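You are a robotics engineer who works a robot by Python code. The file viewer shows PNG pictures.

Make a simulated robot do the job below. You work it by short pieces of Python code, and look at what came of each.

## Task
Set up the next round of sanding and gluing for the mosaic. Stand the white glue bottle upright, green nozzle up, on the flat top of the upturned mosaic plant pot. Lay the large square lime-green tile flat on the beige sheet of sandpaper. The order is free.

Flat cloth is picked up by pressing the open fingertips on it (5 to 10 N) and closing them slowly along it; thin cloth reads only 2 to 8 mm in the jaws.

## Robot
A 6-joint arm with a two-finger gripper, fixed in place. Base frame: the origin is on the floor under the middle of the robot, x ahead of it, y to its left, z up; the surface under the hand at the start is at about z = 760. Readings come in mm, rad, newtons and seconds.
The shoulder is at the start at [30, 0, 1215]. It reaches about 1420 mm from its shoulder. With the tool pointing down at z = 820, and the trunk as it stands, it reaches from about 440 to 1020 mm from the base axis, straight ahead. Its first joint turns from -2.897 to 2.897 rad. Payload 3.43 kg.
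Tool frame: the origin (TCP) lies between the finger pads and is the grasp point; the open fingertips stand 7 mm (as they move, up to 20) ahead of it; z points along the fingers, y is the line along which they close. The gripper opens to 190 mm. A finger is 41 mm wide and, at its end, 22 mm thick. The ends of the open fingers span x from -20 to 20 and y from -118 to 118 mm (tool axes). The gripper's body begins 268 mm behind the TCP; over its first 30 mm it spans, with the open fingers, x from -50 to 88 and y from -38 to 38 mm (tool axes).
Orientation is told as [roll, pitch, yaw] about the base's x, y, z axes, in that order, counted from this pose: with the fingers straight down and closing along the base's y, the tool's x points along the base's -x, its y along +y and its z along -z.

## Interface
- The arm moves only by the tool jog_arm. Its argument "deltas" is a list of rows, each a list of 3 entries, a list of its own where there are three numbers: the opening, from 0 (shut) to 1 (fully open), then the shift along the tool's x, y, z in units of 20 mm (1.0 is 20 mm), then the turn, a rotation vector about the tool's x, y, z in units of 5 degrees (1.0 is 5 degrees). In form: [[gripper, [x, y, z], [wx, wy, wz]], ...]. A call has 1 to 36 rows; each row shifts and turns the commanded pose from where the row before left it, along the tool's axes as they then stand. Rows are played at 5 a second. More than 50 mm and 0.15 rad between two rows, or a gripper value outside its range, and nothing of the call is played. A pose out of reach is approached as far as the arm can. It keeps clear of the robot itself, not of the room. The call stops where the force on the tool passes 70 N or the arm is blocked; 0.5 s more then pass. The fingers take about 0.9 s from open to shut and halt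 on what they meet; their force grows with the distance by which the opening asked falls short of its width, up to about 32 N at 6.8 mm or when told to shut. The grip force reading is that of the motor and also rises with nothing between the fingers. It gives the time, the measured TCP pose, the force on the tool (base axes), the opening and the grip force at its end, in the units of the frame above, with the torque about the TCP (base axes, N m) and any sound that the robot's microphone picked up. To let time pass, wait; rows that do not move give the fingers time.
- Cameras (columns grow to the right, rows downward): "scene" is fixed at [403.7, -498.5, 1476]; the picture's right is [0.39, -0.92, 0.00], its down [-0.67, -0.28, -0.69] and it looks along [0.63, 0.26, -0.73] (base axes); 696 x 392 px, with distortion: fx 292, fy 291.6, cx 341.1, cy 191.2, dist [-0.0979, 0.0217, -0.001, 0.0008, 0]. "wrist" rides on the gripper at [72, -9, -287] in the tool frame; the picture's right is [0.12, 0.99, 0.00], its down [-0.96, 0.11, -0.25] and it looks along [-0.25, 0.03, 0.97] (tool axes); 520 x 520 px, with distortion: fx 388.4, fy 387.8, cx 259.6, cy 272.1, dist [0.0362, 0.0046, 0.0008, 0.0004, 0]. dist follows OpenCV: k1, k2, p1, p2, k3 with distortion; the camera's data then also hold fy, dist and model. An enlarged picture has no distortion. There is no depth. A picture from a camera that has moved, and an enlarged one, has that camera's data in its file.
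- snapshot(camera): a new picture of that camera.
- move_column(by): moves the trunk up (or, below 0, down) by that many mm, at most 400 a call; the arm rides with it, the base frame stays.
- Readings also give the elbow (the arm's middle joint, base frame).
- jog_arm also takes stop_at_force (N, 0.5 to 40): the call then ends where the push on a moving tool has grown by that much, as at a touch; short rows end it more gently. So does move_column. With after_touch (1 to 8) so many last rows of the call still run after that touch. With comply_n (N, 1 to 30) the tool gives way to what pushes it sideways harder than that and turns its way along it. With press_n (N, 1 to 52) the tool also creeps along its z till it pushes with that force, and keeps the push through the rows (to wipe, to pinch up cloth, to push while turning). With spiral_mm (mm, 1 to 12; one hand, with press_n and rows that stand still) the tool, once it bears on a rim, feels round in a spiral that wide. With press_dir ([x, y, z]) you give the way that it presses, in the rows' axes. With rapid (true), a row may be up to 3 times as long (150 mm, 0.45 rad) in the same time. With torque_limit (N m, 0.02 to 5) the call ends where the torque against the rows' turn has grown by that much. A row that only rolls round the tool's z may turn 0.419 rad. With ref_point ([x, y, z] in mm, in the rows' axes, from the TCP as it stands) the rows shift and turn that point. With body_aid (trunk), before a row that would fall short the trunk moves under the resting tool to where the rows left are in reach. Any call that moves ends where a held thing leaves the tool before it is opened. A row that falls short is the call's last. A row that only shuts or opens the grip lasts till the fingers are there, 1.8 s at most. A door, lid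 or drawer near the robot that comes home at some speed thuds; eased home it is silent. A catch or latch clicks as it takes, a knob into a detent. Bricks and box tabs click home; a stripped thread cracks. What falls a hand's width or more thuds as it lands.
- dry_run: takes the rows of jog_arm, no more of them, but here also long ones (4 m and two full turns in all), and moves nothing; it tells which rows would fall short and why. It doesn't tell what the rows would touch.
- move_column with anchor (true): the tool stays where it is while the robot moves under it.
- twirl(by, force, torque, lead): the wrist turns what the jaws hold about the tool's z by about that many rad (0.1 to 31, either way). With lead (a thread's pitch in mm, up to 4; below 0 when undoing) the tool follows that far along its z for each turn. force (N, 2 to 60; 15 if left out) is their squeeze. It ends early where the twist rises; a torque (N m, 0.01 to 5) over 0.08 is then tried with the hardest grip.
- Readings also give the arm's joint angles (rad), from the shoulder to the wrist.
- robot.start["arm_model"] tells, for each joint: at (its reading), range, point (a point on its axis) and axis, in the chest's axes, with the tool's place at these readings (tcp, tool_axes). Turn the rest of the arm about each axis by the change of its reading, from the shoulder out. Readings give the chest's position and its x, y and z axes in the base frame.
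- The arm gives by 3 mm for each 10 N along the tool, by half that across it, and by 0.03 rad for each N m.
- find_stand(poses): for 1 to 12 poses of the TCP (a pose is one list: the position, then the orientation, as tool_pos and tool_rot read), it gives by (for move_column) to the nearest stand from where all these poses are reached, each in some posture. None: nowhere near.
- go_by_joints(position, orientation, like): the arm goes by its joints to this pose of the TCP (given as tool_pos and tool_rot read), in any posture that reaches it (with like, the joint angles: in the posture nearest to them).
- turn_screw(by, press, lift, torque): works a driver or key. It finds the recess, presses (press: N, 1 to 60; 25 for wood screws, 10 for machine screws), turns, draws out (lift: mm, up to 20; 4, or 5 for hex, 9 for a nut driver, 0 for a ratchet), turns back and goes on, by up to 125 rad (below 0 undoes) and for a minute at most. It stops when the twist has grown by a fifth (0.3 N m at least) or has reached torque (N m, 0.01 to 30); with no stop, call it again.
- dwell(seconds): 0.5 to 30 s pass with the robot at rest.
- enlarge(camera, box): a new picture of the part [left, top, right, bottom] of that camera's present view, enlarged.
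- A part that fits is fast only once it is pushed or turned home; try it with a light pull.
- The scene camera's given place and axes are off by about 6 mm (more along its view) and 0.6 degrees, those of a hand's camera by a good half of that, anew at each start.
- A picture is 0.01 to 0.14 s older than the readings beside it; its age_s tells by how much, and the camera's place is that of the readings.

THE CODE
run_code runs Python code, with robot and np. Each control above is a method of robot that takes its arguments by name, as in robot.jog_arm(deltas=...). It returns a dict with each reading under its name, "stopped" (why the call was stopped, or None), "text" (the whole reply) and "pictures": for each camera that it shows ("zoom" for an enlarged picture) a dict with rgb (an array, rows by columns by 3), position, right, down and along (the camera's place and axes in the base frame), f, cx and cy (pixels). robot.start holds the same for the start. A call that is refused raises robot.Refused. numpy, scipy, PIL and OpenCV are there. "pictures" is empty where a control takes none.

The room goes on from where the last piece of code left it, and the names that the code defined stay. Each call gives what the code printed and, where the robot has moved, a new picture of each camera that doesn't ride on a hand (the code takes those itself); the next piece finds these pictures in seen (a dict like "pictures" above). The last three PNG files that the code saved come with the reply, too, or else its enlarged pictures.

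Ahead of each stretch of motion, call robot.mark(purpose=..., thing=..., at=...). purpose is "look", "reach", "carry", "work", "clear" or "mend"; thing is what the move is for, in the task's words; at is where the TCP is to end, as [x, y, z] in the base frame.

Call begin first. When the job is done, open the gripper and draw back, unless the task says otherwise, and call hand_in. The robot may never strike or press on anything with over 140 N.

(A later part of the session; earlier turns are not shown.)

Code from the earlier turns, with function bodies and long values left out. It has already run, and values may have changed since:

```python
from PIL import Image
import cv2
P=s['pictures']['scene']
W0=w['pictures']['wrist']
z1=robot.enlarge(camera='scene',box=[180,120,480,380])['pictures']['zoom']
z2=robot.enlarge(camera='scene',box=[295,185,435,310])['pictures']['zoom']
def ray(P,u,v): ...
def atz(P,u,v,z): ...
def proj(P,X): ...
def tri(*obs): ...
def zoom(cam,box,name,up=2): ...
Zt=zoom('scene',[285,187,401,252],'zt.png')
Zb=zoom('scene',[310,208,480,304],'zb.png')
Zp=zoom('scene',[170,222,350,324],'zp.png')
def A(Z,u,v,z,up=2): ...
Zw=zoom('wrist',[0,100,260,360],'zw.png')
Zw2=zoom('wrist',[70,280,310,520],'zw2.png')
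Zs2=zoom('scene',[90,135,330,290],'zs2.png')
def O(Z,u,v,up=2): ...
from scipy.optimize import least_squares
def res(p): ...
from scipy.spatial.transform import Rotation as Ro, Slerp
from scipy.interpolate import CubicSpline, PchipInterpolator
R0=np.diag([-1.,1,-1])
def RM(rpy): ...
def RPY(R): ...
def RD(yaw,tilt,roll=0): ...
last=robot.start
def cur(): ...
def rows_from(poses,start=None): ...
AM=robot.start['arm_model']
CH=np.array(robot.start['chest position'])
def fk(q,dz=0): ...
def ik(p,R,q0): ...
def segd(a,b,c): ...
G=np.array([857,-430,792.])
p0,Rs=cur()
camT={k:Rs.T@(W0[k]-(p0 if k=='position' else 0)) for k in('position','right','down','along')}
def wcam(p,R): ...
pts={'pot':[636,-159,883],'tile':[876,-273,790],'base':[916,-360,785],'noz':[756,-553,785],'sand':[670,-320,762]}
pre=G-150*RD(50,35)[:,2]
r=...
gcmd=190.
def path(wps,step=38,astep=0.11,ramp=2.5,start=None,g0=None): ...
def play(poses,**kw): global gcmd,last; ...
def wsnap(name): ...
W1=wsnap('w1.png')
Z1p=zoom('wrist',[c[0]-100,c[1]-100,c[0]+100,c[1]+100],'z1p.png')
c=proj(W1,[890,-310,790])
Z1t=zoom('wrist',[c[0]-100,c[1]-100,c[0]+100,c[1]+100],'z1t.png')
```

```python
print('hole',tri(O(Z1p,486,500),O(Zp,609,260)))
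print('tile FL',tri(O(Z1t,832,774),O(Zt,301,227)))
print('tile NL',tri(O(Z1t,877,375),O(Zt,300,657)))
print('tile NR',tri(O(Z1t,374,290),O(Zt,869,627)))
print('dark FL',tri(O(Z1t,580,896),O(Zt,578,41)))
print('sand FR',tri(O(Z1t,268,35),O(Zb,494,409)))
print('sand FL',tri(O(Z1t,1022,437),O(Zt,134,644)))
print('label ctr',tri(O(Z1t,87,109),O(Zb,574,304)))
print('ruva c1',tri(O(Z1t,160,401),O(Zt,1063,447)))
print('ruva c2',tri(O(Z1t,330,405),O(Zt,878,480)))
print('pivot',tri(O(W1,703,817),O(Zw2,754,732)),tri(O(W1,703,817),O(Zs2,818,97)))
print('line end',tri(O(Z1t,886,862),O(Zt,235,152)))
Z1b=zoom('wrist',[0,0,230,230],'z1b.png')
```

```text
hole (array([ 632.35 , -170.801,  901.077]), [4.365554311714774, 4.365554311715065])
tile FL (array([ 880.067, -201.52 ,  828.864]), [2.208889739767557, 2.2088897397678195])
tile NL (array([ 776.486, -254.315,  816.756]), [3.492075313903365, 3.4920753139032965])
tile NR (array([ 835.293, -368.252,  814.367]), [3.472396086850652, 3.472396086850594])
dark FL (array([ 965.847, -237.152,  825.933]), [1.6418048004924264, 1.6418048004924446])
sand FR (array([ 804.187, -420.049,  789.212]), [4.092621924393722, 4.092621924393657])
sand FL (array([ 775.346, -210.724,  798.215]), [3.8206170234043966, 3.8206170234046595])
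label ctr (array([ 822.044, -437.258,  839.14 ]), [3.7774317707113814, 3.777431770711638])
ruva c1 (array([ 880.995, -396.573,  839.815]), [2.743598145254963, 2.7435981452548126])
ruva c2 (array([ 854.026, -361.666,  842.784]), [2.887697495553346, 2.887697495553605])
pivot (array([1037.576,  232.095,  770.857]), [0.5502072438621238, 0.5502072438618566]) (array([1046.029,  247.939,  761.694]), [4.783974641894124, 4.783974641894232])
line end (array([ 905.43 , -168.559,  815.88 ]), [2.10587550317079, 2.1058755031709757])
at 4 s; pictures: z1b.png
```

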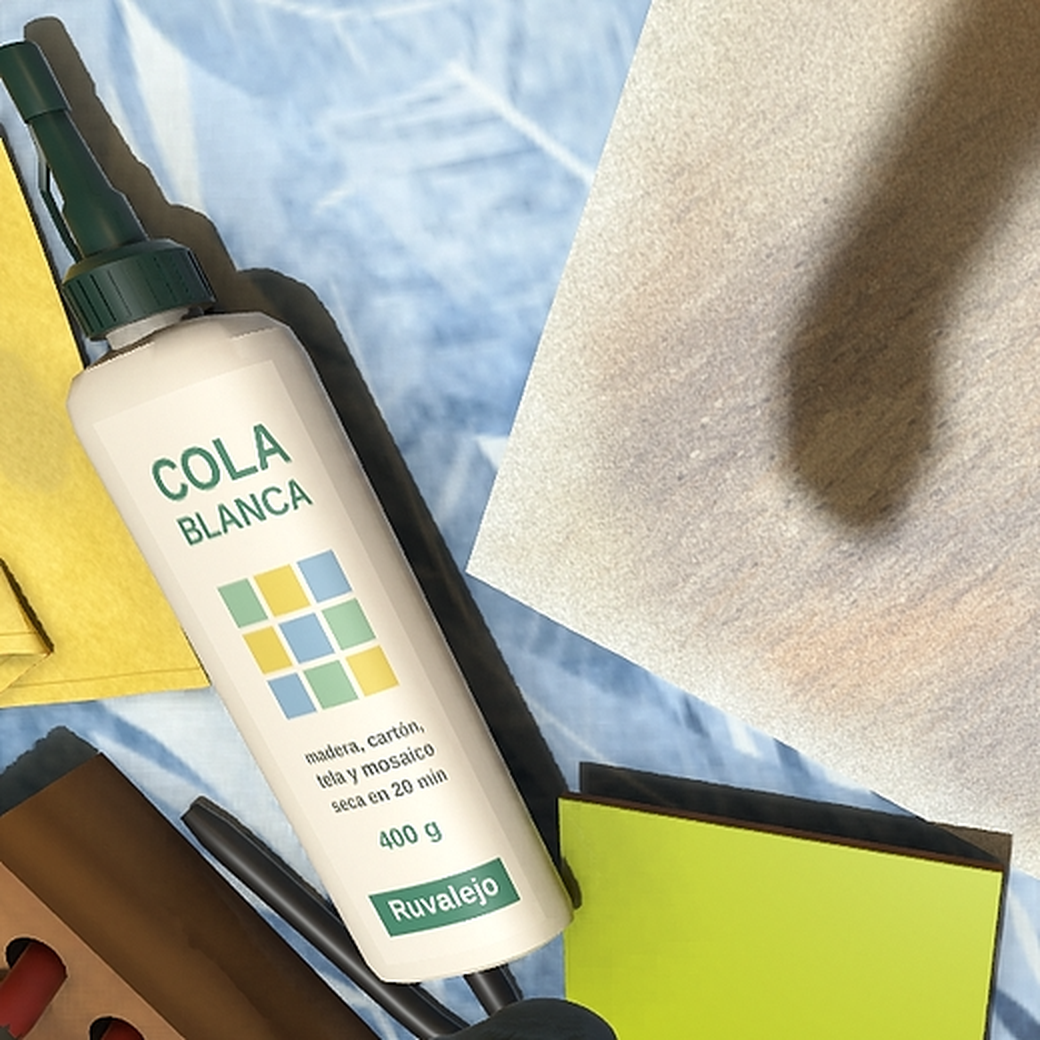

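```python
def projN(P,X):
    X=np.asarray(X,float)-P['position'];z=X@P['along'];x=X@P['right']/z;y=X@P['down']/z
    if 'model' in P:
        k1,k2,p1,p2,k3=P['dist'];r2=x*x+y*y;k=1+k1*r2+k2*r2*r2
        x,y=x*k+2*p1*x*y+p2*(r2+2*x*x),y*k+p1*(r2+2*y*y)+2*p2*x*y
    return np.stack([P['cx']+P['f']*x,P['cy']+P.get('fy',P['f'])*y],-1)
XR=(400,1300);YR=(-680,420)
def ortho(pics,z,xr=XR,yr=YR,s=1.):
    xs=xr[1]-np.arange(int((xr[1]-xr[0])*s))/s;ys=yr[1]-np.arange(int((yr[1]-yr[0])*s))/s
    X=np.stack(np.broadcast_arrays(xs[:,None],ys[None,:],z),-1).astype(float)
    out=np.zeros(X.shape,np.uint8);m=np.zeros(X.shape[:2],bool)
    for Q in sorted(pics,key=lambda q:q['f']):
        uv=projN(Q,X).astype(np.float32);h,w=Q['rgb'].shape[:2]
        ok=(uv[...,0]>1)&(uv[...,0]<w-2)&(uv[...,1]>1)&(uv[...,1]<h-2)
        im=cv2.remap(Q['rgb'],uv[...,0],uv[...,1],cv2.INTER_CUBIC);out[ok]=im[ok];m|=ok
    return out,m
def wtiles():
    return [robot.enlarge(camera='wrist',box=[a,b,a+270,b+270])['pictures']['zoom'] for a in(0,250) for b in (0,250)]
views={'S':dict(pics=[P,z1,z2,Zs2],base=P,tool=None),
       'W0':dict(pics=[W0,Zw,Zw2],base=W0,tool=(p0,Rs)),
       'W1':dict(pics=[W1]+wtiles(),base=W1,tool=cur())}
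def match(a,b,z=760,h=16,sr=24):
    (Ia,ma),(Ib,mb)=ortho(views[a]['pics'],z),ortho(views[b]['pics'],z)
    def prep(I,m):
        f=I.astype(np.float32);g=cv2.GaussianBlur(f[...,0],(0,0),1.0)
        blue=(f[...,2]>f[...,0]-8)&(f[...,2]>130)&(f[...,1]>f[...,0]-6)&m
        return g,cv2.blur(blue.astype(np.float32),(2*h+1,2*h+1))>0.97
    ga,oa=prep(Ia,ma);gb,ob=prep(Ib,mb)
    c=cv2.goodFeaturesToTrack(ga,600,0.02,14,mask=(oa&ob).astype(np.uint8),blockSize=9);out=[]
    if c is None: return np.zeros((0,2,3))
    for u,v in c[:,0].astype(int):
        if min(u,v)<h+sr or u>=ga.shape[1]-h-sr or v>=ga.shape[0]-h-sr: continue
        r=cv2.matchTemplate(gb[v-h-sr:v+h+sr+1,u-h-sr:u+h+sr+1],ga[v-h:v+h+1,u-h:u+h+1],cv2.TM_CCOEFF_NORMED)
        j,i=np.unravel_index(r.argmax(),r.shape)
        if r[j,i]<0.88 or min(i,j)==0 or max(i,j)==2*sr: continue
        di=.5*(r[j,i-1]-r[j,i+1])/(r[j,i-1]-2*r[j,i]+r[j,i+1]);dj=.5*(r[j-1,i]-r[j+1,i])/(r[j-1,i]-2*r[j,i]+r[j+1,i])
        Xa=np.array([XR[1]-v,YR[1]-u,z]);Xb=np.array([XR[1]-(v+j+dj-sr),YR[1]-(u+i+di-sr),z])
        out.append([Xa-views[a]['base']['position'],Xb-views[b]['base']['position']])
    return np.array(out)
def corr(name,x):
    V=views[name]
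    if V['tool'] is None: return x[0:3],Ro.from_rotvec(x[3:6]/1000).as_matrix()
    R=V['tool'][1];return R@x[6:9],Ro.from_rotvec(R@x[9:12]/1000).as_matrix()
M={}
def calib(extra=None):
    ks=list(views)
    for i,a in enumerate(ks):
        for b in ks[i+1:]:
            if (a,b) not in M: M[a,b]=match(a,b)
    def hit(n,d,x):
        t,Rc=corr(n,x);o=views[n]['base']['position']+t;d=d@Rc.T
        return o[:2]+d[:,:2]*((x[12]-o[2])/d[:,2])[:,None]
    def rr(x): return {k:hit(k[0],m[:,0],x)-hit(k[1],m[:,1],x) for k,m in M.items() if len(m)}
    def f(x):
        r=np.concatenate([v.ravel() for v in rr(x).values()]);r=np.sign(r)*np.sqrt(np.log1p((r/.7)**2))*.5
        return np.r_[r,x[0:3]/5,x[3:6]/8,x[6:9]/2.5,x[9:12]/4.5,(x[12]-760)/8,extra(x) if extra else []]
    s=least_squares(lambda x:np.r_[np.concatenate([v.ravel() for v in rr(x).values()]),x[:12]/5,(x[12]-760)/8],np.r_[np.zeros(12),760],loss='soft_l1')
    s=least_squares(f,s.x)
    print(s.x,'\nsd',np.sqrt(np.diag(np.linalg.inv(s.jac.T@s.jac))))
    print({k:(len(v),round(float(np.median(np.linalg.norm(v,axis=1))),2)) for k,v in rr(s.x).items()})
    return s.x
xc=calib()
def C(Q,name):
    t,Rc=corr(name,xc);c=dict(Q);c['position']=Q['position']+t
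    for k in('right','down','along'): c[k]=Rc@Q[k]
    return c
def report():
    for n,a,b in [('hole',(Z1p,486,500),(Zp,609,260)),('tile FL',(Z1t,832,774),(Zt,301,227)),('tile NL',(Z1t,877,375),(Zt,300,657)),('tile NR',(Z1t,374,290),(Zt,869,627)),('dark FL',(Z1t,580,896),(Zt,578,41)),('sand FR',(Z1t,268,35),(Zb,494,409)),('sand FL',(Z1t,1022,437),(Zt,134,644)),('label',(Z1t,87,109),(Zb,574,304)),('ruva1',(Z1t,160,401),(Zt,1063,447)),('ruva2',(Z1t,330,405),(Zt,878,480))]:
        print(n,tri(O(C(a[0],'W1'),*a[1:]),O(C(b[0],'S'),*b[1:])))
report()
Image.fromarray(ortho([C(q,'W1') for q in views['W1']['pics']],xc[12])[0]).save('o1.png')
```

```text
[  6.183  -0.798   0.543 -10.291  -6.665   2.529  -6.408  -1.037   2.682
  -1.961  -3.067   3.206 763.481] 
sd [1.586 1.878 1.971 0.574 0.664 1.766 0.939 1.699 1.969 0.755 0.52  1.763
 2.102]
{('S', 'W0'): (193, 0.32), ('S', 'W1'): (220, 0.26), ('W0', 'W1'): (135, 0.24)}
hole (array([ 645.321, -163.871,  883.531]), [0.2605000369799122, 0.26050003697987206])
tile FL (array([ 921.195, -186.423,  782.764]), [0.47202793240008784, 0.4720279324000499])
tile NL (array([ 801.601, -247.397,  783.772]), [0.3313122371807873, 0.33131223718071556])
tile NR (array([ 861.681, -368.3  ,  785.709]), [0.014830878460633728, 0.014830878460625158])
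dark FL (array([1012.201, -225.791,  782.637]), [0.2786938409613396, 0.2786938409613142])
sand FR (array([ 827.356, -422.732,  762.512]), [0.07149908013446646, 0.07149908013428712])
sand FL (array([ 801.665, -200.448,  761.482]), [0.2421119471303731, 0.2421119471302618])
label (array([ 845.327, -440.565,  815.797]), [0.19904546522801594, 0.19904546522811137])
ruva1 (array([ 909.172, -398.025,  813.539]), [0.36710483527057464, 0.36710483527040105])
ruva2 (array([ 881.674, -361.262,  815.102]), [0.2185056497784922, 0.2185056497786352])
at 4 s; pictures: o1.png
```

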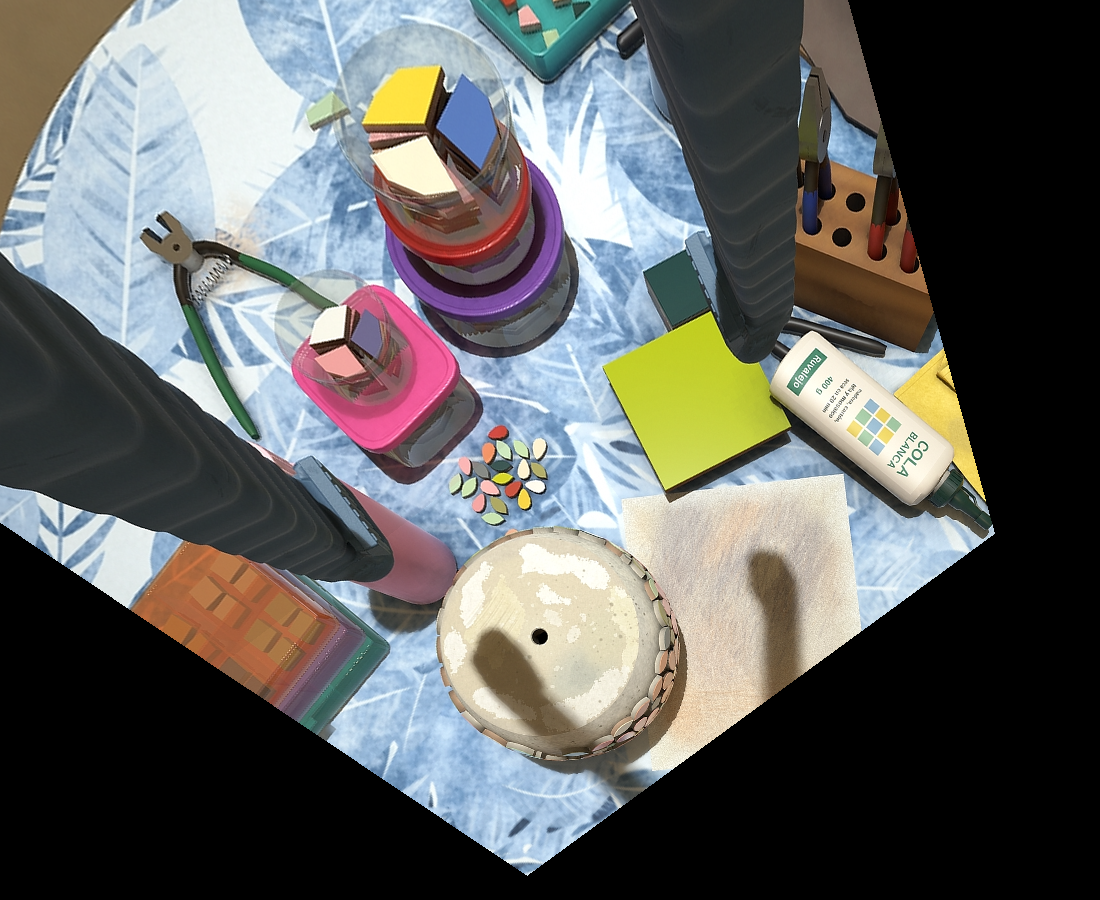

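```python
G=np.array([852,-432,792.]);RG=RD(50.6,35)
pre=G-120*RG[:,2]
robot.mark(purpose='reach',thing='white glue bottle',at=G.tolist())
play(path([(G-210*RG[:,2]+[-5,70,15],RD(46,32),135),(pre,RG,118)]))
W2=wsnap('w2.png')
views['W2']=dict(pics=[W2]+wtiles(),base=W2,tool=cur())
xc=calib();report()
print(pre)
Z2b=zoom('wrist',[130,60,400,330],'z2b.png')
Z2t=zoom('wrist',[200,220,400,420],'z2t.png')
```

```text
t: 7.0
tool_pos: [807.3, -483.6, 888.0]
tool_rot: [0.002, -0.609, 0.886]
ft_force: [0.1, 0.4, -0.1]
wrist_torque: [-0.01, -0.04, -0.01]
opening: 118.7
grasp_force: 0.1
joint angles: [0.817, 1.114, 0.0, 1.033, 0.661, 1.178, -2.019]
elbow: [394.5, -383.3, 1424.9]
joints allow a turn about the tool's z of: [4.887, -0.873]
trunk travel left (down, up): [-192.0, 248.0]
chest position: [1.6, -0.2, 1212.7]
chest axes: [[1.0, 0.0002, -0.0008], [-0.0002, 1.0, -0.0002], [0.0008, 0.0002, 1.0]]
[  4.783  -0.734  -3.469 -10.049  -7.158   3.56   -4.385  -0.284   6.239
  -2.606  -3.472   1.983 758.963] 
sd [1.214 1.619 1.28  0.454 0.595 0.981 0.823 1.496 1.164 0.611 0.4   0.929
 1.243]
{('S', 'W0'): (193, 0.35), ('S', 'W1'): (220, 0.3), ('W0', 'W1'): (135, 0.36), ('S', 'W2'): (48, 0.45), ('W0', 'W2'): (6, 1.96), ('W1', 'W2'): (61, 0.49)}
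hole (array([ 644.335, -162.906,  878.656]), [0.16476821819208426, 0.16476821819207632])
tile FL (array([ 920.53 , -185.282,  778.214]), [0.40081888209863425, 0.4008188820983215])
tile NL (array([ 800.904, -246.455,  779.068]), [0.2377847365588429, 0.2377847365586069])
tile NR (array([ 861.178, -367.454,  781.055]), [0.08288746214464766, 0.08288746214475841])
dark FL (array([1011.665, -224.598,  778.146]), [0.21798326043437238, 0.21798326043465008])
sand FR (array([ 826.904, -421.993,  757.759]), [0.17771139457632903, 0.17771139457625662])
sand FL (array([ 800.946, -199.416,  756.704]), [0.1575866963423442, 0.15758669634226197])
label (array([ 844.882, -439.839,  811.149]), [0.30798211799701364, 0.30798211799709946])
ruva1 (array([ 908.742, -397.166,  808.951]), [0.27391614179937734, 0.27391614179935064])
ruva2 (array([ 881.155, -360.393,  810.531]), [0.12300487306875119, 0.12300487306859331])
[ 808.312 -485.187  890.298]
at 7 s; pictures: scene, w2.png, z2b.png, z2t.png
```

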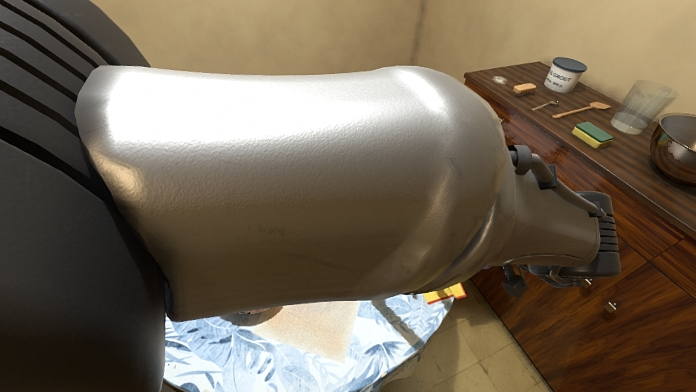

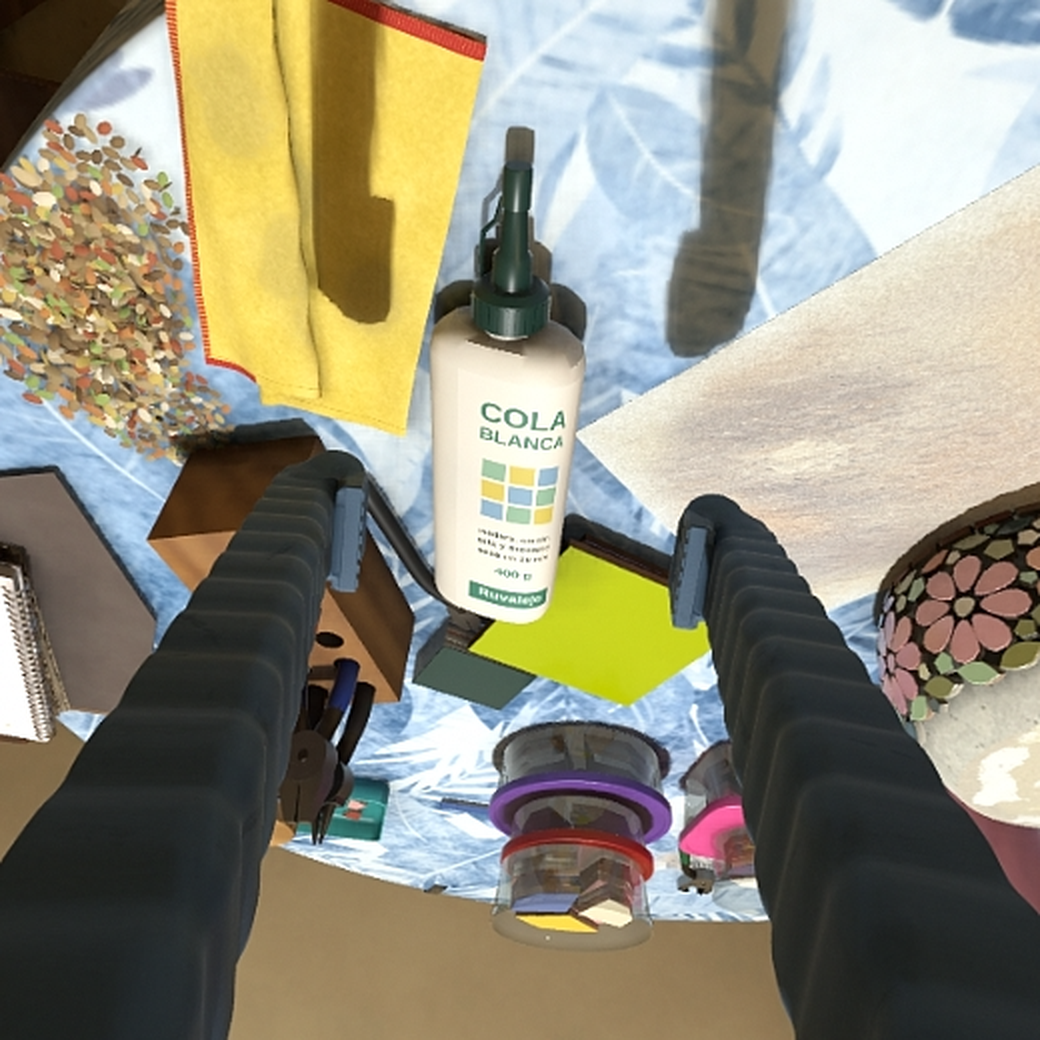

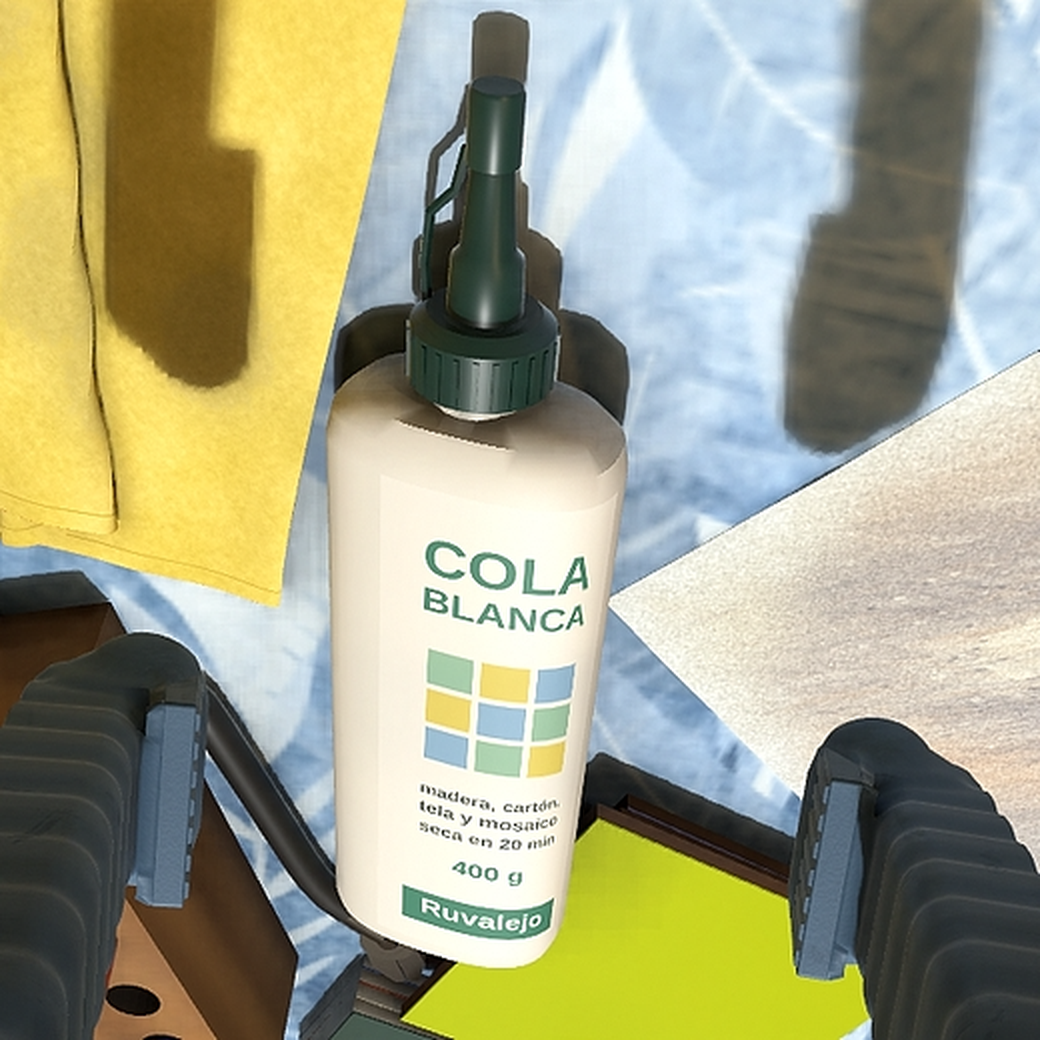

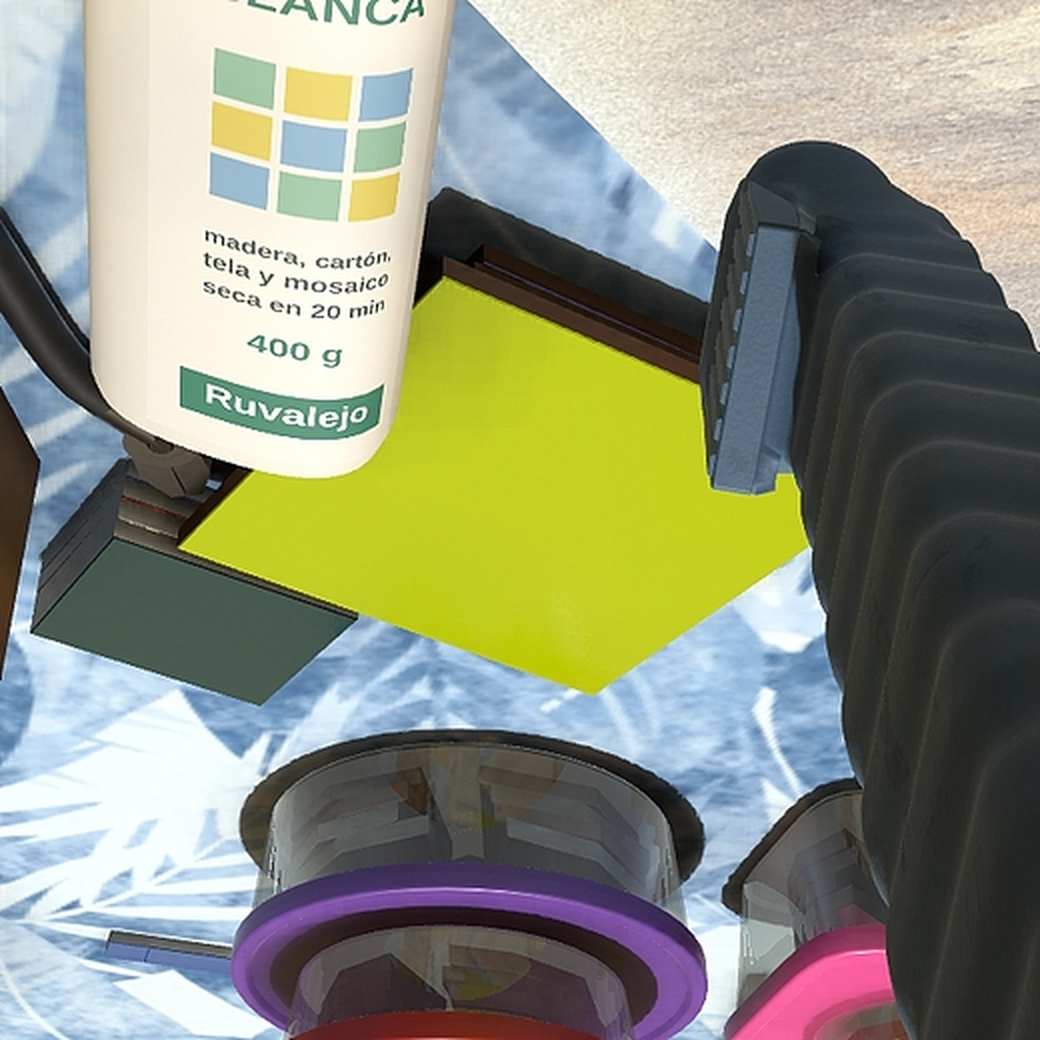

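```python
def corr(name,x):
    V=views[name]
    if V['tool'] is None: return x[0:3],Ro.from_rotvec(x[3:6]/1000).as_matrix()
    i=list(views).index(name)-1;e=x[13+6*i:19+6*i] if len(x)>=19+6*i else np.zeros(6)
    R=V['tool'][1];return R@x[6:9]+e[:3],Ro.from_rotvec((R@x[9:12]+e[3:])/1000).as_matrix()
def calib(extra=None):
    ks=list(views)
    for i,a in enumerate(ks):
        for b in ks[i+1:]:
            if (a,b) not in M: M[a,b]=match(a,b)
    nv=len(ks)-1
    def hit(n,d,x):
        t,Rc=corr(n,x);o=views[n]['base']['position']+t;d=d@Rc.T
        return o[:2]+d[:,:2]*((x[12]-o[2])/d[:,2])[:,None]
    def rr(x): return {k:hit(k[0],m[:,0],x)-hit(k[1],m[:,1],x) for k,m in M.items() if len(m)}
    def pri(x): return np.r_[x[0:3]/5,x[3:6]/8,x[6:9]/3,x[9:12]/4.5,(x[12]-760)/6,x[13:]/np.tile([.8,.8,.8,1.5,1.5,1.5],nv)]
    def f(x):
        r=np.concatenate([v.ravel() for v in rr(x).values()]);r=np.sign(r)*np.sqrt(np.log1p((r/.7)**2))*1.
        return np.r_[r,pri(x),extra(x) if extra else []]
    x0=np.zeros(13+6*nv);x0[:len(xc)]=xc
    s=least_squares(f,x0)
    print(s.x[:13],'\n',s.x[13:].reshape(-1,6),'\nsd',np.sqrt(np.diag(np.linalg.inv(s.jac.T@s.jac)))[:13])
    print({k:(len(v),round(float(np.median(np.linalg.norm(v,axis=1))),2)) for k,v in rr(s.x).items()})
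    return s.x
xc=calib();report()
def T(*ob): return tri(*[O(C(q,n),u,v) for q,n,u,v in ob])
F={}
for n,a,b,c in [('gTL',(216,48),(217,586),(Zb,650,326)),('gTR',(413,69),(333,549),(Zb,566,372)),('gBL',(209,197),(286,719),(Zb,587,244)),('gBR',(394,219),(399,684),(Zb,503,287)),('rTL',(181,366),(369,895),(Zt,1063,447)),('rTR',(384,385),(502,857),(Zt,908,522)),('rBL',(179,407),(388,936),(Zt,1035,407)),('rBR',(377,430),(520,901),(Zt,878,480))]:
    X,e=T((Z2t,'W2',*a),(Z1b,'W1',*b),(c[0],'S',*c[1:]));F[n]=X;print(n,X,np.round(e,2))
tip,e=T((Z2b,'W2',498,86),(Zb,'S',853,682));print('tip',tip,e)
ax=(F['gTL']+F['gTR']-F['rBL']-F['rBR']);ax/=np.linalg.norm(ax)
lat=sum(F[k+'R']-F[k+'L'] for k in('gT','gB','rT','rB'));lat/=np.linalg.norm(lat);print(ax,lat,np.degrees(np.arcsin(lat[2])))
print('tile NR',T((Z2t,'W2',443,277),(Z1t,'W1',374,290),(Zt,'S',869,627)))
print('tile FR',T((Z2t,'W2',179,546),(Zt,'S',815,203)))
print('tile FL',T((Z2t,'W2',597,695),(Z1t,'W1',832,774),(Zt,'S',301,227)))
```

```text
[  0.413  -2.488   1.452 -10.219  -7.028   2.221  -2.248   0.279   1.231
  -2.403  -3.066   3.322 760.985] 
 [[ 0.155 -0.184 -0.431  0.695  0.86   0.01 ]
 [-0.603  0.367  0.185 -0.567 -0.918 -0.449]
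 [ 0.438 -0.119  0.191  0.954  0.084  0.12 ]] 
sd [2.502 2.352 2.312 0.408 0.441 2.039 1.985 2.054 2.235 1.116 0.901 2.004
 2.353]
{('S', 'W0'): (193, 0.27), ('S', 'W1'): (220, 0.26), ('W0', 'W1'): (135, 0.19), ('S', 'W2'): (48, 0.24), ('W0', 'W2'): (6, 0.41), ('W1', 'W2'): (61, 0.27)}
hole (array([ 640.9  , -164.039,  881.89 ]), [0.31331897827750027, 0.3133189782775052])
tile FL (array([ 918.301, -186.665,  780.436]), [0.4869065413229921, 0.4869065413230418])
tile NL (array([ 798.019, -247.934,  781.508]), [0.3616353640146173, 0.36163536401456603])
tile NR (array([ 858.344, -369.45 ,  783.496]), [0.02954136714460611, 0.02954136714459055])
dark FL (array([1009.739, -226.271,  780.378]), [0.2727119952592059, 0.2727119952594737])
sand FR (array([ 823.819, -424.133,  760.22 ]), [0.05679812443470999, 0.0567981244344987])
sand FL (array([ 798.099, -200.765,  759.136]), [0.2686388023329245, 0.2686388023330561])
label (array([ 841.853, -442.059,  813.75 ]), [0.1826018648876337, 0.18260186488764613])
ruva1 (array([ 906.047, -399.337,  811.479]), [0.37562255622487223, 0.3756225562250933])
ruva2 (array([ 878.443, -362.382,  813.01 ]), [0.23401152117770643, 0.23401152117751398])
gTL [ 845.768 -468.145  809.718] [0.06 0.28 0.34]
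gTR [ 816.896 -446.375  810.382] [0.31 0.71 0.93]
gBL [ 867.993 -438.755  812.698] [0.24 0.03 0.27]
gBR [ 838.702 -416.888  813.997] [0.57 0.48 0.66]
rTL [ 904.147 -399.45   814.14 ] [0.14 0.33 0.46]
rTR [ 869.05  -372.681  814.053] [0.28 0.72 0.73]
rBL [ 911.916 -389.547  815.781] [0.23 0.36 0.52]
rBR [ 876.962 -362.348  816.246] [0.62 0.54 0.81]
tip [ 764.39  -562.732  780.037] [0.19001585523996004, 0.19001585523985187]
[-0.612 -0.789 -0.058] [-0.796  0.606  0.015] 0.8325613281011264
tile NR (array([ 856.837, -369.493,  786.147]), [0.21499071556882599, 0.3175741145220848, 0.4725326955865555])
tile FR (array([ 974.651, -310.137,  787.089]), [0.40658429760802123, 0.4065842976080844])
tile FL (array([ 913.442, -188.919,  787.019]), [0.4764004662008861, 0.6748319374942853, 0.9561910697603101])
at 7 s; pictures: none, as the robot has not moved
```

```python
sil=[(Z2b,'W2',[(329,440),(331,600),(334,750),(338,880)]),(Z2b,'W2',[(626,470),(607,600),(588,750),(566,900)]),
(Z1b,'W1',[(75,425),(205,675),(345,940)]),(Z1b,'W1',[(322,385),(440,640),(565,890)]),
(Zb,'S',[(370,168),(500,355),(615,522)]),(Zb,'S',[(530,94),(690,305),(785,430)])]
from scipy.ndimage import map_coordinates
sil2=[]
for Z,n,pp in sil:
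    a=(np.array(pp[0])+.5)/2-.5;b=(np.array(pp[-1])+.5)/2-.5;d=(b-a)/np.linalg.norm(b-a);nn=np.array([-d[1],d[0]]);ts=np.linspace(0,1,40);off=[]
    ss=np.arange(-5,5.01,.25)
    for t in ts:
        q=a+t*(b-a)+ss[:,None]*nn
        v=np.stack([map_coordinates(Z['rgb'][...,c].astype(float),[q[:,1],q[:,0]],order=1) for c in range(3)],1)
        g=np.linalg.norm(v[4:]-v[:-4],axis=1);off.append(ss[2+g.argmax()])
    f=least_squares(lambda c:c[0]+c[1]*ts-np.array(off),[0,0],loss='cauchy',f_scale=.4)
    sil2.append((Z,n,[a+f.x[0]*nn,b+(f.x.sum())*nn]));print(f.x,np.median(abs(f.fun)))
def bframe(p):
    yaw,pit,rol=p[2:5];a=np.array([-np.cos(yaw)*np.cos(pit),-np.sin(yaw)*np.cos(pit),-np.sin(pit)]);l=np.array([-np.sin(yaw),np.cos(yaw),0]);u=np.cross(l,a);u*=np.sign(u[2])
    return np.array([850,-435,p[1]])+p[0]*l,a,l*np.cos(rol)+u*np.sin(rol),u*np.cos(rol)-l*np.sin(rol)
for ex in (2,2.5,3):
    qx=ex/(ex-1)
    def rs(p):
        c,a,l,u=bframe(p);r=[]
        for Z,n,pp in sil2:
            for q in pp:
                o,d=ray(C(Z,n),*q);m=np.cross(d,a);m/=np.linalg.norm(m)
                r.append(abs((o-c)@m)-(abs(p[5]*(m@l))**qx+abs(p[6]*(m@u))**qx)**(1/qx))
        for X in F.values(): r.append(.5*25*((abs((X-c)@l/p[5])**ex+abs((X-c)@u/p[6])**ex)**(1/ex)-1))
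        r+=[(tip-c)@l,.5*(tip-c)@u]
        return r
    f=least_squares(rs,[0,787,.92,.05,-.05,35,25]);print(ex,f.x[:2],np.degrees(f.x[2:5]),f.x[5:],np.round(f.fun,1),bframe(f.x)[:2])
    if ex==2.5: bp=f.x
ims=[ortho([C(q,n) for q in qs],787,(730,1030),(-600,-300),2)[0] for n,qs in(('S',[z2,Zb]),('W1',[W1,Z1b]),('W2',[W2,Z2b]))]
Image.fromarray(np.hstack(ims)).save('o2.png')
```

```text
[ 1.052 -0.029] 0.5349421905072714
[-0.472  0.392] 0.7687034314612402
[ 1.2   -4.705] 0.37935306871479035
[-0.462 -0.126] 0.18000996726352497
[ 1.512 -1.196] 0.11340228541821978
[-0.022 -0.817] 0.28218308340399606
2 [ -8.819 790.734] [52.909  4.082 15.13 ] [37.234 23.775] [-0.5 -0.5 -0.9 -0.7  0.1  0.6  0.4  0.5  0.1 -0.   0.8  0.4 -0.8  0.7
 -0.6  1.1 -0.8  0.4 -0.4  0.8  0.1  0.1] (array([ 857.035, -440.319,  790.734]), array([-0.602, -0.796, -0.071]))
2.5 [ -8.624 791.222] [52.944  4.227 16.877] [36.165 22.265] [-0.2 -0.1 -0.2 -0.2 -0.3  0.1  0.1  0.3 -0.  -0.2  0.4  0.2 -0.1  0.1
  0.   0.5 -0.4  0.   0.   0.3  0.   0.1] (array([ 856.883, -440.197,  791.222]), array([-0.601, -0.796, -0.074]))
3 [ -8.547 791.415] [52.966  4.31  20.427] [35.464 22.008] [-0.1  0.  -0.  -0.  -0.3 -0.   0.   0.3 -0.1 -0.3  0.3  0.1 -0.  -0.2
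  0.1  0.1 -0.2 -0.   0.2  0.2  0.   0.1] (array([ 856.823, -440.148,  791.415]), array([-0.601, -0.796, -0.075]))
at 7 s; pictures: o2.png
```

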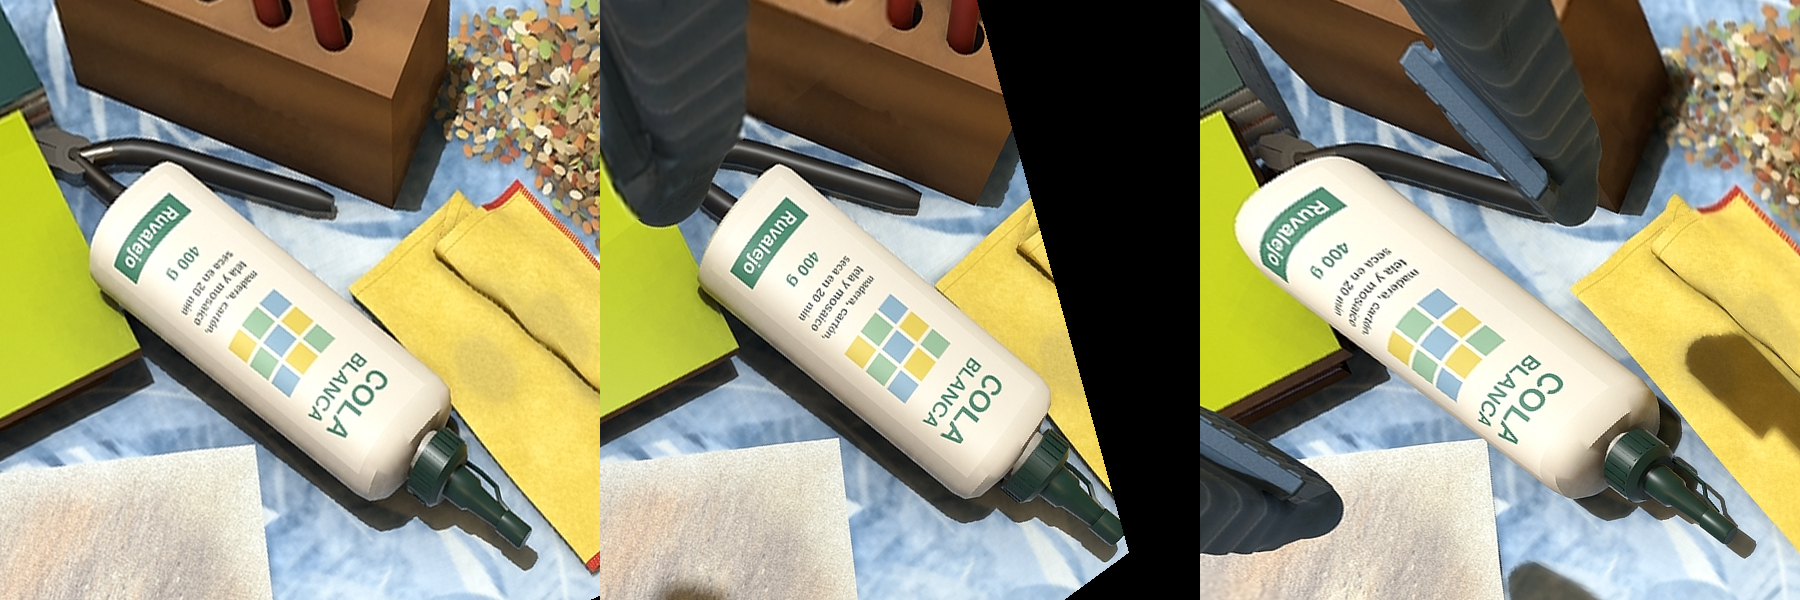

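```python
Zf=zoom('wrist',[150,200,380,350],'zf.png')
def padpt(Z,n,u,v,y,x):
    t,Rc=corr(n,np.r_[x[:13]]);o,d=ray(*O(Z,u,v));p,R=views[n]['tool'];o=R.T@(o+t-p);d=R.T@Rc@d
    return o+d*(y-o[1])/d[1]
for a,b in [((185,905),(798,975)),((194,714),(830,784)),((147,709),(861,786))]:
    print(padpt(Z2b,'W2',*a,-61,xc),padpt(Z2b,'W2',*b,61,xc))
    for z in (-20,):
        out=[]
        for u,v in(a,b):
            t,Rc=corr('W2',xc[:13]);o,d=ray(*O(Z2b,u,v));p,R=views['W2']['tool'];o=R.T@(o+t-p);d=R.T@Rc@d;out.append(o+d*(z-o[2])/d[2])
        print('   ',out,(out[0]+out[1])/2)
c,a,l,u=bframe(bp)
G=c+4*a+[0,0,4.5];RG=RD(52.9,38);print(G)
def check(poses,q0):
    q=np.array(q0)
    for p,R,g in poses:
        q,e=ik(p,R,q);pt=fk(q)[2];print(p.round(),q[[0,1,3,4,5,6]],round(e,1),'cam',round(segd(pt[3],pt[5],P['position'])))
    return q
q=check([(*cur(),0),(G,RG,0)],last['joint angles'])
carry=[(G+[-8,0,70],RD(52.9,38),0),([775,-320,990],RD(44,47),0),([660,-185,1015],RD(43,55.5),0),([641,-164,1000],RD(43,56),0)]
q=check(path(carry,start=(G,RG)),q)
```

```text
[-29.516 -61.      3.428] [-25.911  61.     -8.597]
    [array([-21.411, -56.786, -20.   ]), array([-21.943,  58.111, -20.   ])] [-21.677   0.663 -20.   ]
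[ 10.527 -61.     -0.568] [12.393 61.    -7.406]
    [array([ 14.61 , -57.455, -20.   ]), array([ 15.02 ,  57.823, -20.   ])] [ 14.815   0.184 -20.   ]
[ 19.325 -61.    -42.703] [ 17.172  61.    -29.025]
    [array([ 14.549, -65.861, -20.   ]), array([ 15.3  ,  63.469, -20.   ])] [ 14.924  -1.196 -20.   ]
[ 854.479 -443.38   795.427]
[ 807. -484.  888.] [ 0.817  1.114  1.036  0.66   1.177 -2.022] 0.0 cam 109
[ 854. -443.  795.] [ 0.768  1.27   0.934  0.732  1.152 -2.074] 0.0 cam 177
[ 854. -443.  804.] [ 0.768  1.259  0.94   0.731  1.156 -2.07 ] 0.0 cam 173
[ 852. -443.  827.] [ 0.77   1.226  0.958  0.726  1.168 -2.06 ] 0.0 cam 161
[ 847. -443.  863.] [ 0.774  1.176  0.986  0.719  1.186 -2.047] 0.0 cam 144
[ 839. -436.  894.] [ 0.778  1.117  1.055  0.733  1.179 -2.052] 0.0 cam 126
[ 827. -416.  924.] [ 0.782  1.033  1.194  0.786  1.134 -2.085] 0.0 cam 109
[ 812. -386.  952.] [ 0.784  0.945  1.357  0.865  1.08  -2.138] 0.0 cam 100
[ 795. -354.  974.] [ 0.786  0.867  1.513  0.955  1.034 -2.208] 0.0 cam 98
[ 778. -324.  989.] [ 0.789  0.809  1.641  1.036  1.007 -2.287] 0.0 cam 100
[ 758. -297.  997.] [ 0.795  0.768  1.747  1.103  0.998 -2.371] 0.0 cam 103
[ 734. -268. 1004.] [ 0.804  0.73   1.858  1.171  0.997 -2.467] 0.0 cam 111
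[ 709. -239. 1010.] [ 0.816  0.697  1.967  1.236  1.002 -2.566] 0.0 cam 123
[ 683. -210. 1014.] [ 0.827  0.67   2.07   1.292  1.008 -2.662] 0.0 cam 140
[ 659. -184. 1015.] [ 0.834  0.648  2.162  1.339  1.01  -2.747] 0.0 cam 159
[ 645. -169. 1005.] [ 0.837  0.655  2.213  1.375  1.005 -2.816] 0.0 cam 170
[ 641. -164. 1000.] [ 0.838  0.66   2.229  1.387  1.002 -2.84 ] 0.0 cam 173
at 7 s; pictures: zf.png
```

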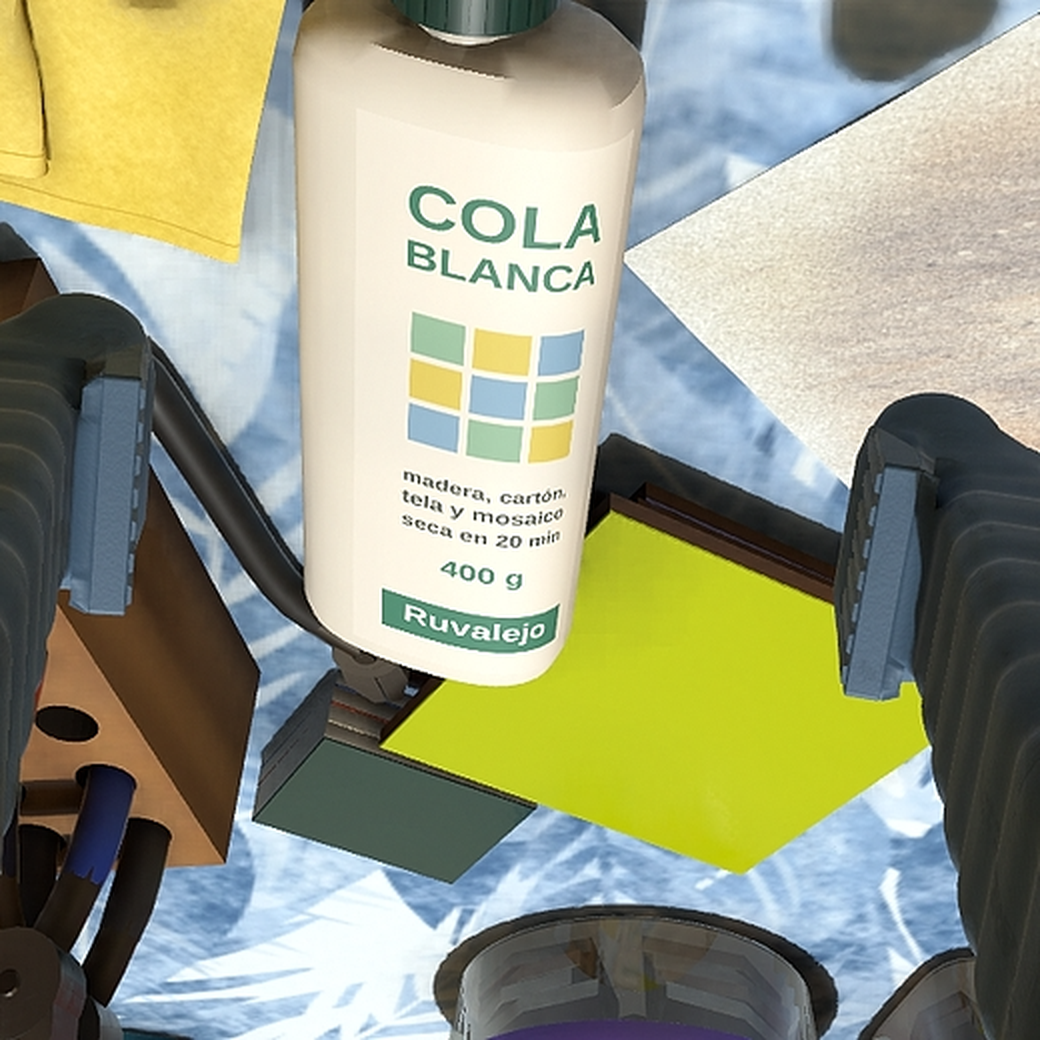

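```python
robot.mark(purpose='reach',thing='white glue bottle',at=G.tolist())
play(path([(G-50*RG[:,2]+[0,0,6],RG,104),(G,RG,102)],step=26))
W3=wsnap('w3.png');print(G)
views['W3']=dict(pics=[W3]+wtiles(),base=W3,tool=cur())
Z3b=zoom('wrist',[110,130,410,430],'z3b.png')
```

```text
t: 8.7
tool_pos: [854.7, -443.8, 794.8]
tool_rot: [-0.007, -0.665, 0.924]
ft_force: [-0.1, 0.3, 0.5]
wrist_torque: [0.01, 0.02, 0.01]
opening: 102.1
grasp_force: 0.1
joint angles: [0.77, 1.265, 0.0, 0.942, 0.742, 1.147, -2.084]
elbow: [429.3, -389.2, 1341.0]
joints allow a turn about the tool's z of: [5.061, -0.873]
trunk travel left (down, up): [-192.0, 248.0]
chest position: [1.6, -0.5, 1212.7]
chest axes: [[1.0, 0.0001, -0.0008], [-0.0001, 1.0, 0.0001], [0.0008, -0.0001, 1.0]]
[ 854.479 -443.38   795.427]
at 9 s; pictures: scene, w3.png, z3b.png
```

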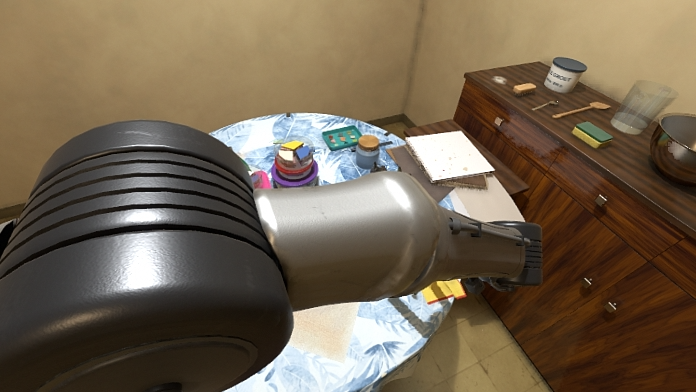

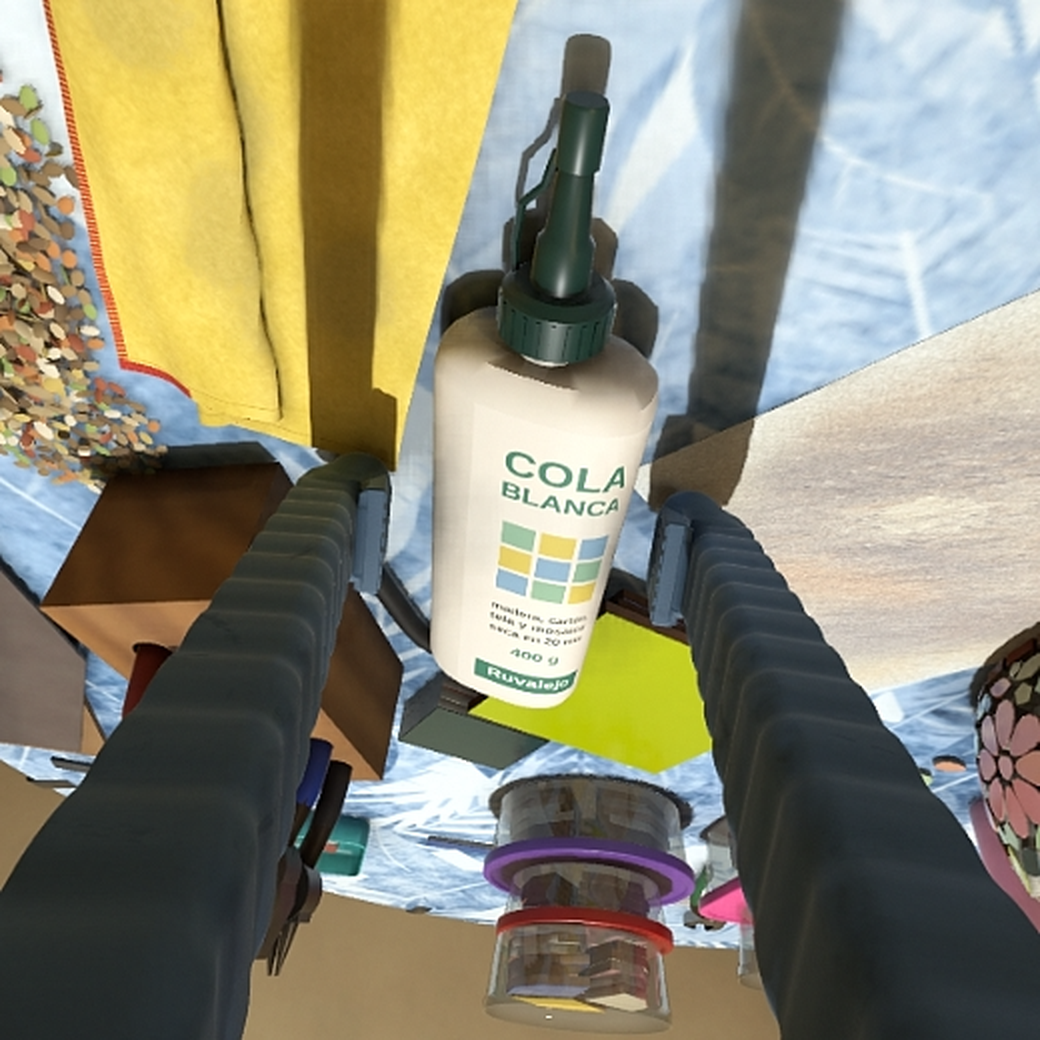

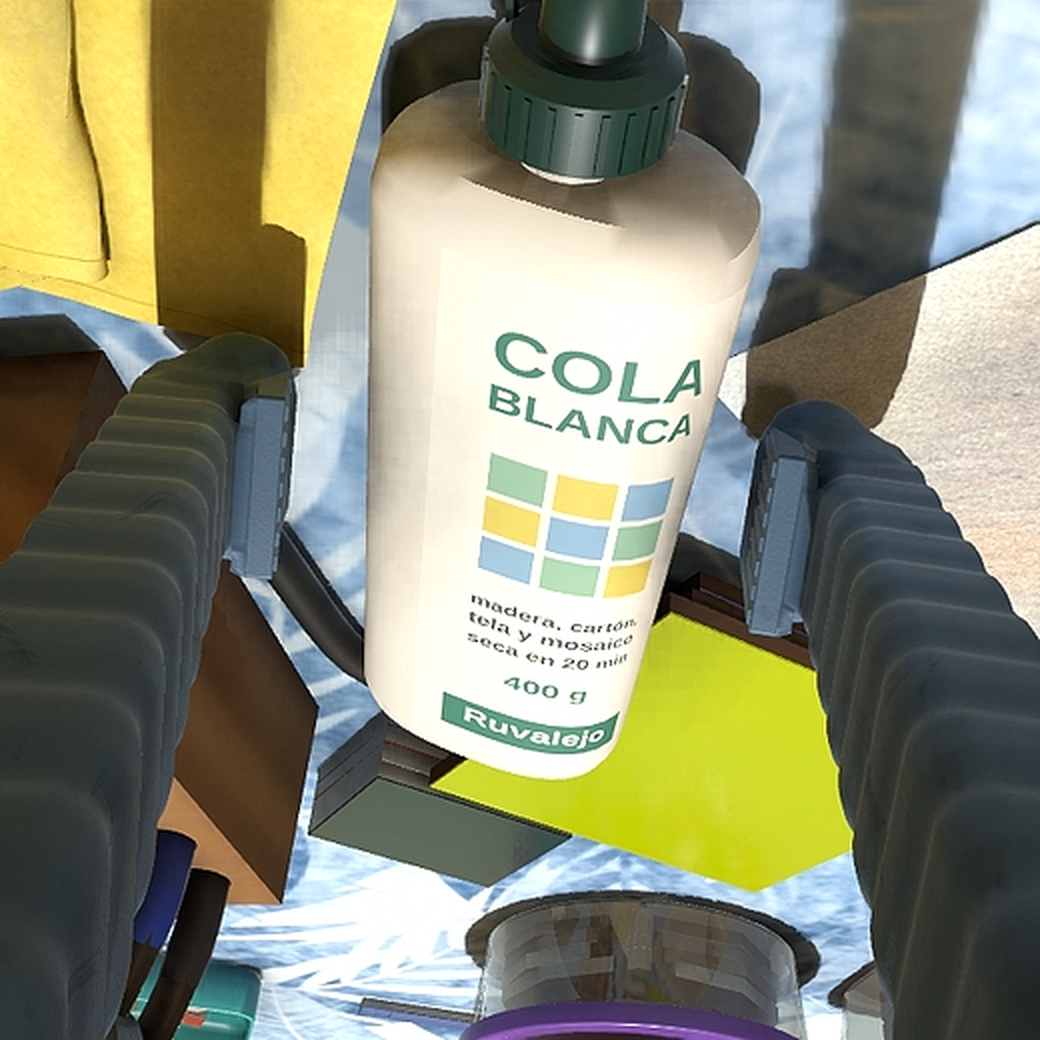

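```python
def grip(ops):
    global last,gcmd
    last=robot.jog_arm(deltas=[[o/190,[0,0,0],[0,0,0]] for o in ops]);gcmd=ops[-1];print(last['text'])
robot.mark(purpose='reach',thing='white glue bottle',at=G.tolist())
grip([78,50])
W4=wsnap('w4.png');T4=cur()
Z4b=zoom('wrist',[110,130,410,430],'z4b.png')
```

```text
t: 9.8
tool_pos: [854.7, -443.3, 794.8]
tool_rot: [-0.006, -0.665, 0.924]
ft_force: [-0.9, 0.1, 0.0]
mean force: [-0.49, 0.23, 0.1]
wrist_torque: [0.02, -0.07, 0.05]
opening: 71.6
grasp_force: 31.3
joint angles: [0.77, 1.265, 0.0, 0.941, 0.74, 1.148, -2.082]
elbow: [429.3, -389.2, 1341.0]
joints allow a turn about the tool's z of: [5.061, -0.873]
trunk travel left (down, up): [-192.0, 248.0]
chest position: [1.7, -0.5, 1212.7]
chest axes: [[1.0, 0.0001, -0.0009], [-0.0001, 1.0, 0.0001], [0.0009, -0.0001, 1.0]]
at 10 s; pictures: scene, w4.png, z4b.png
```

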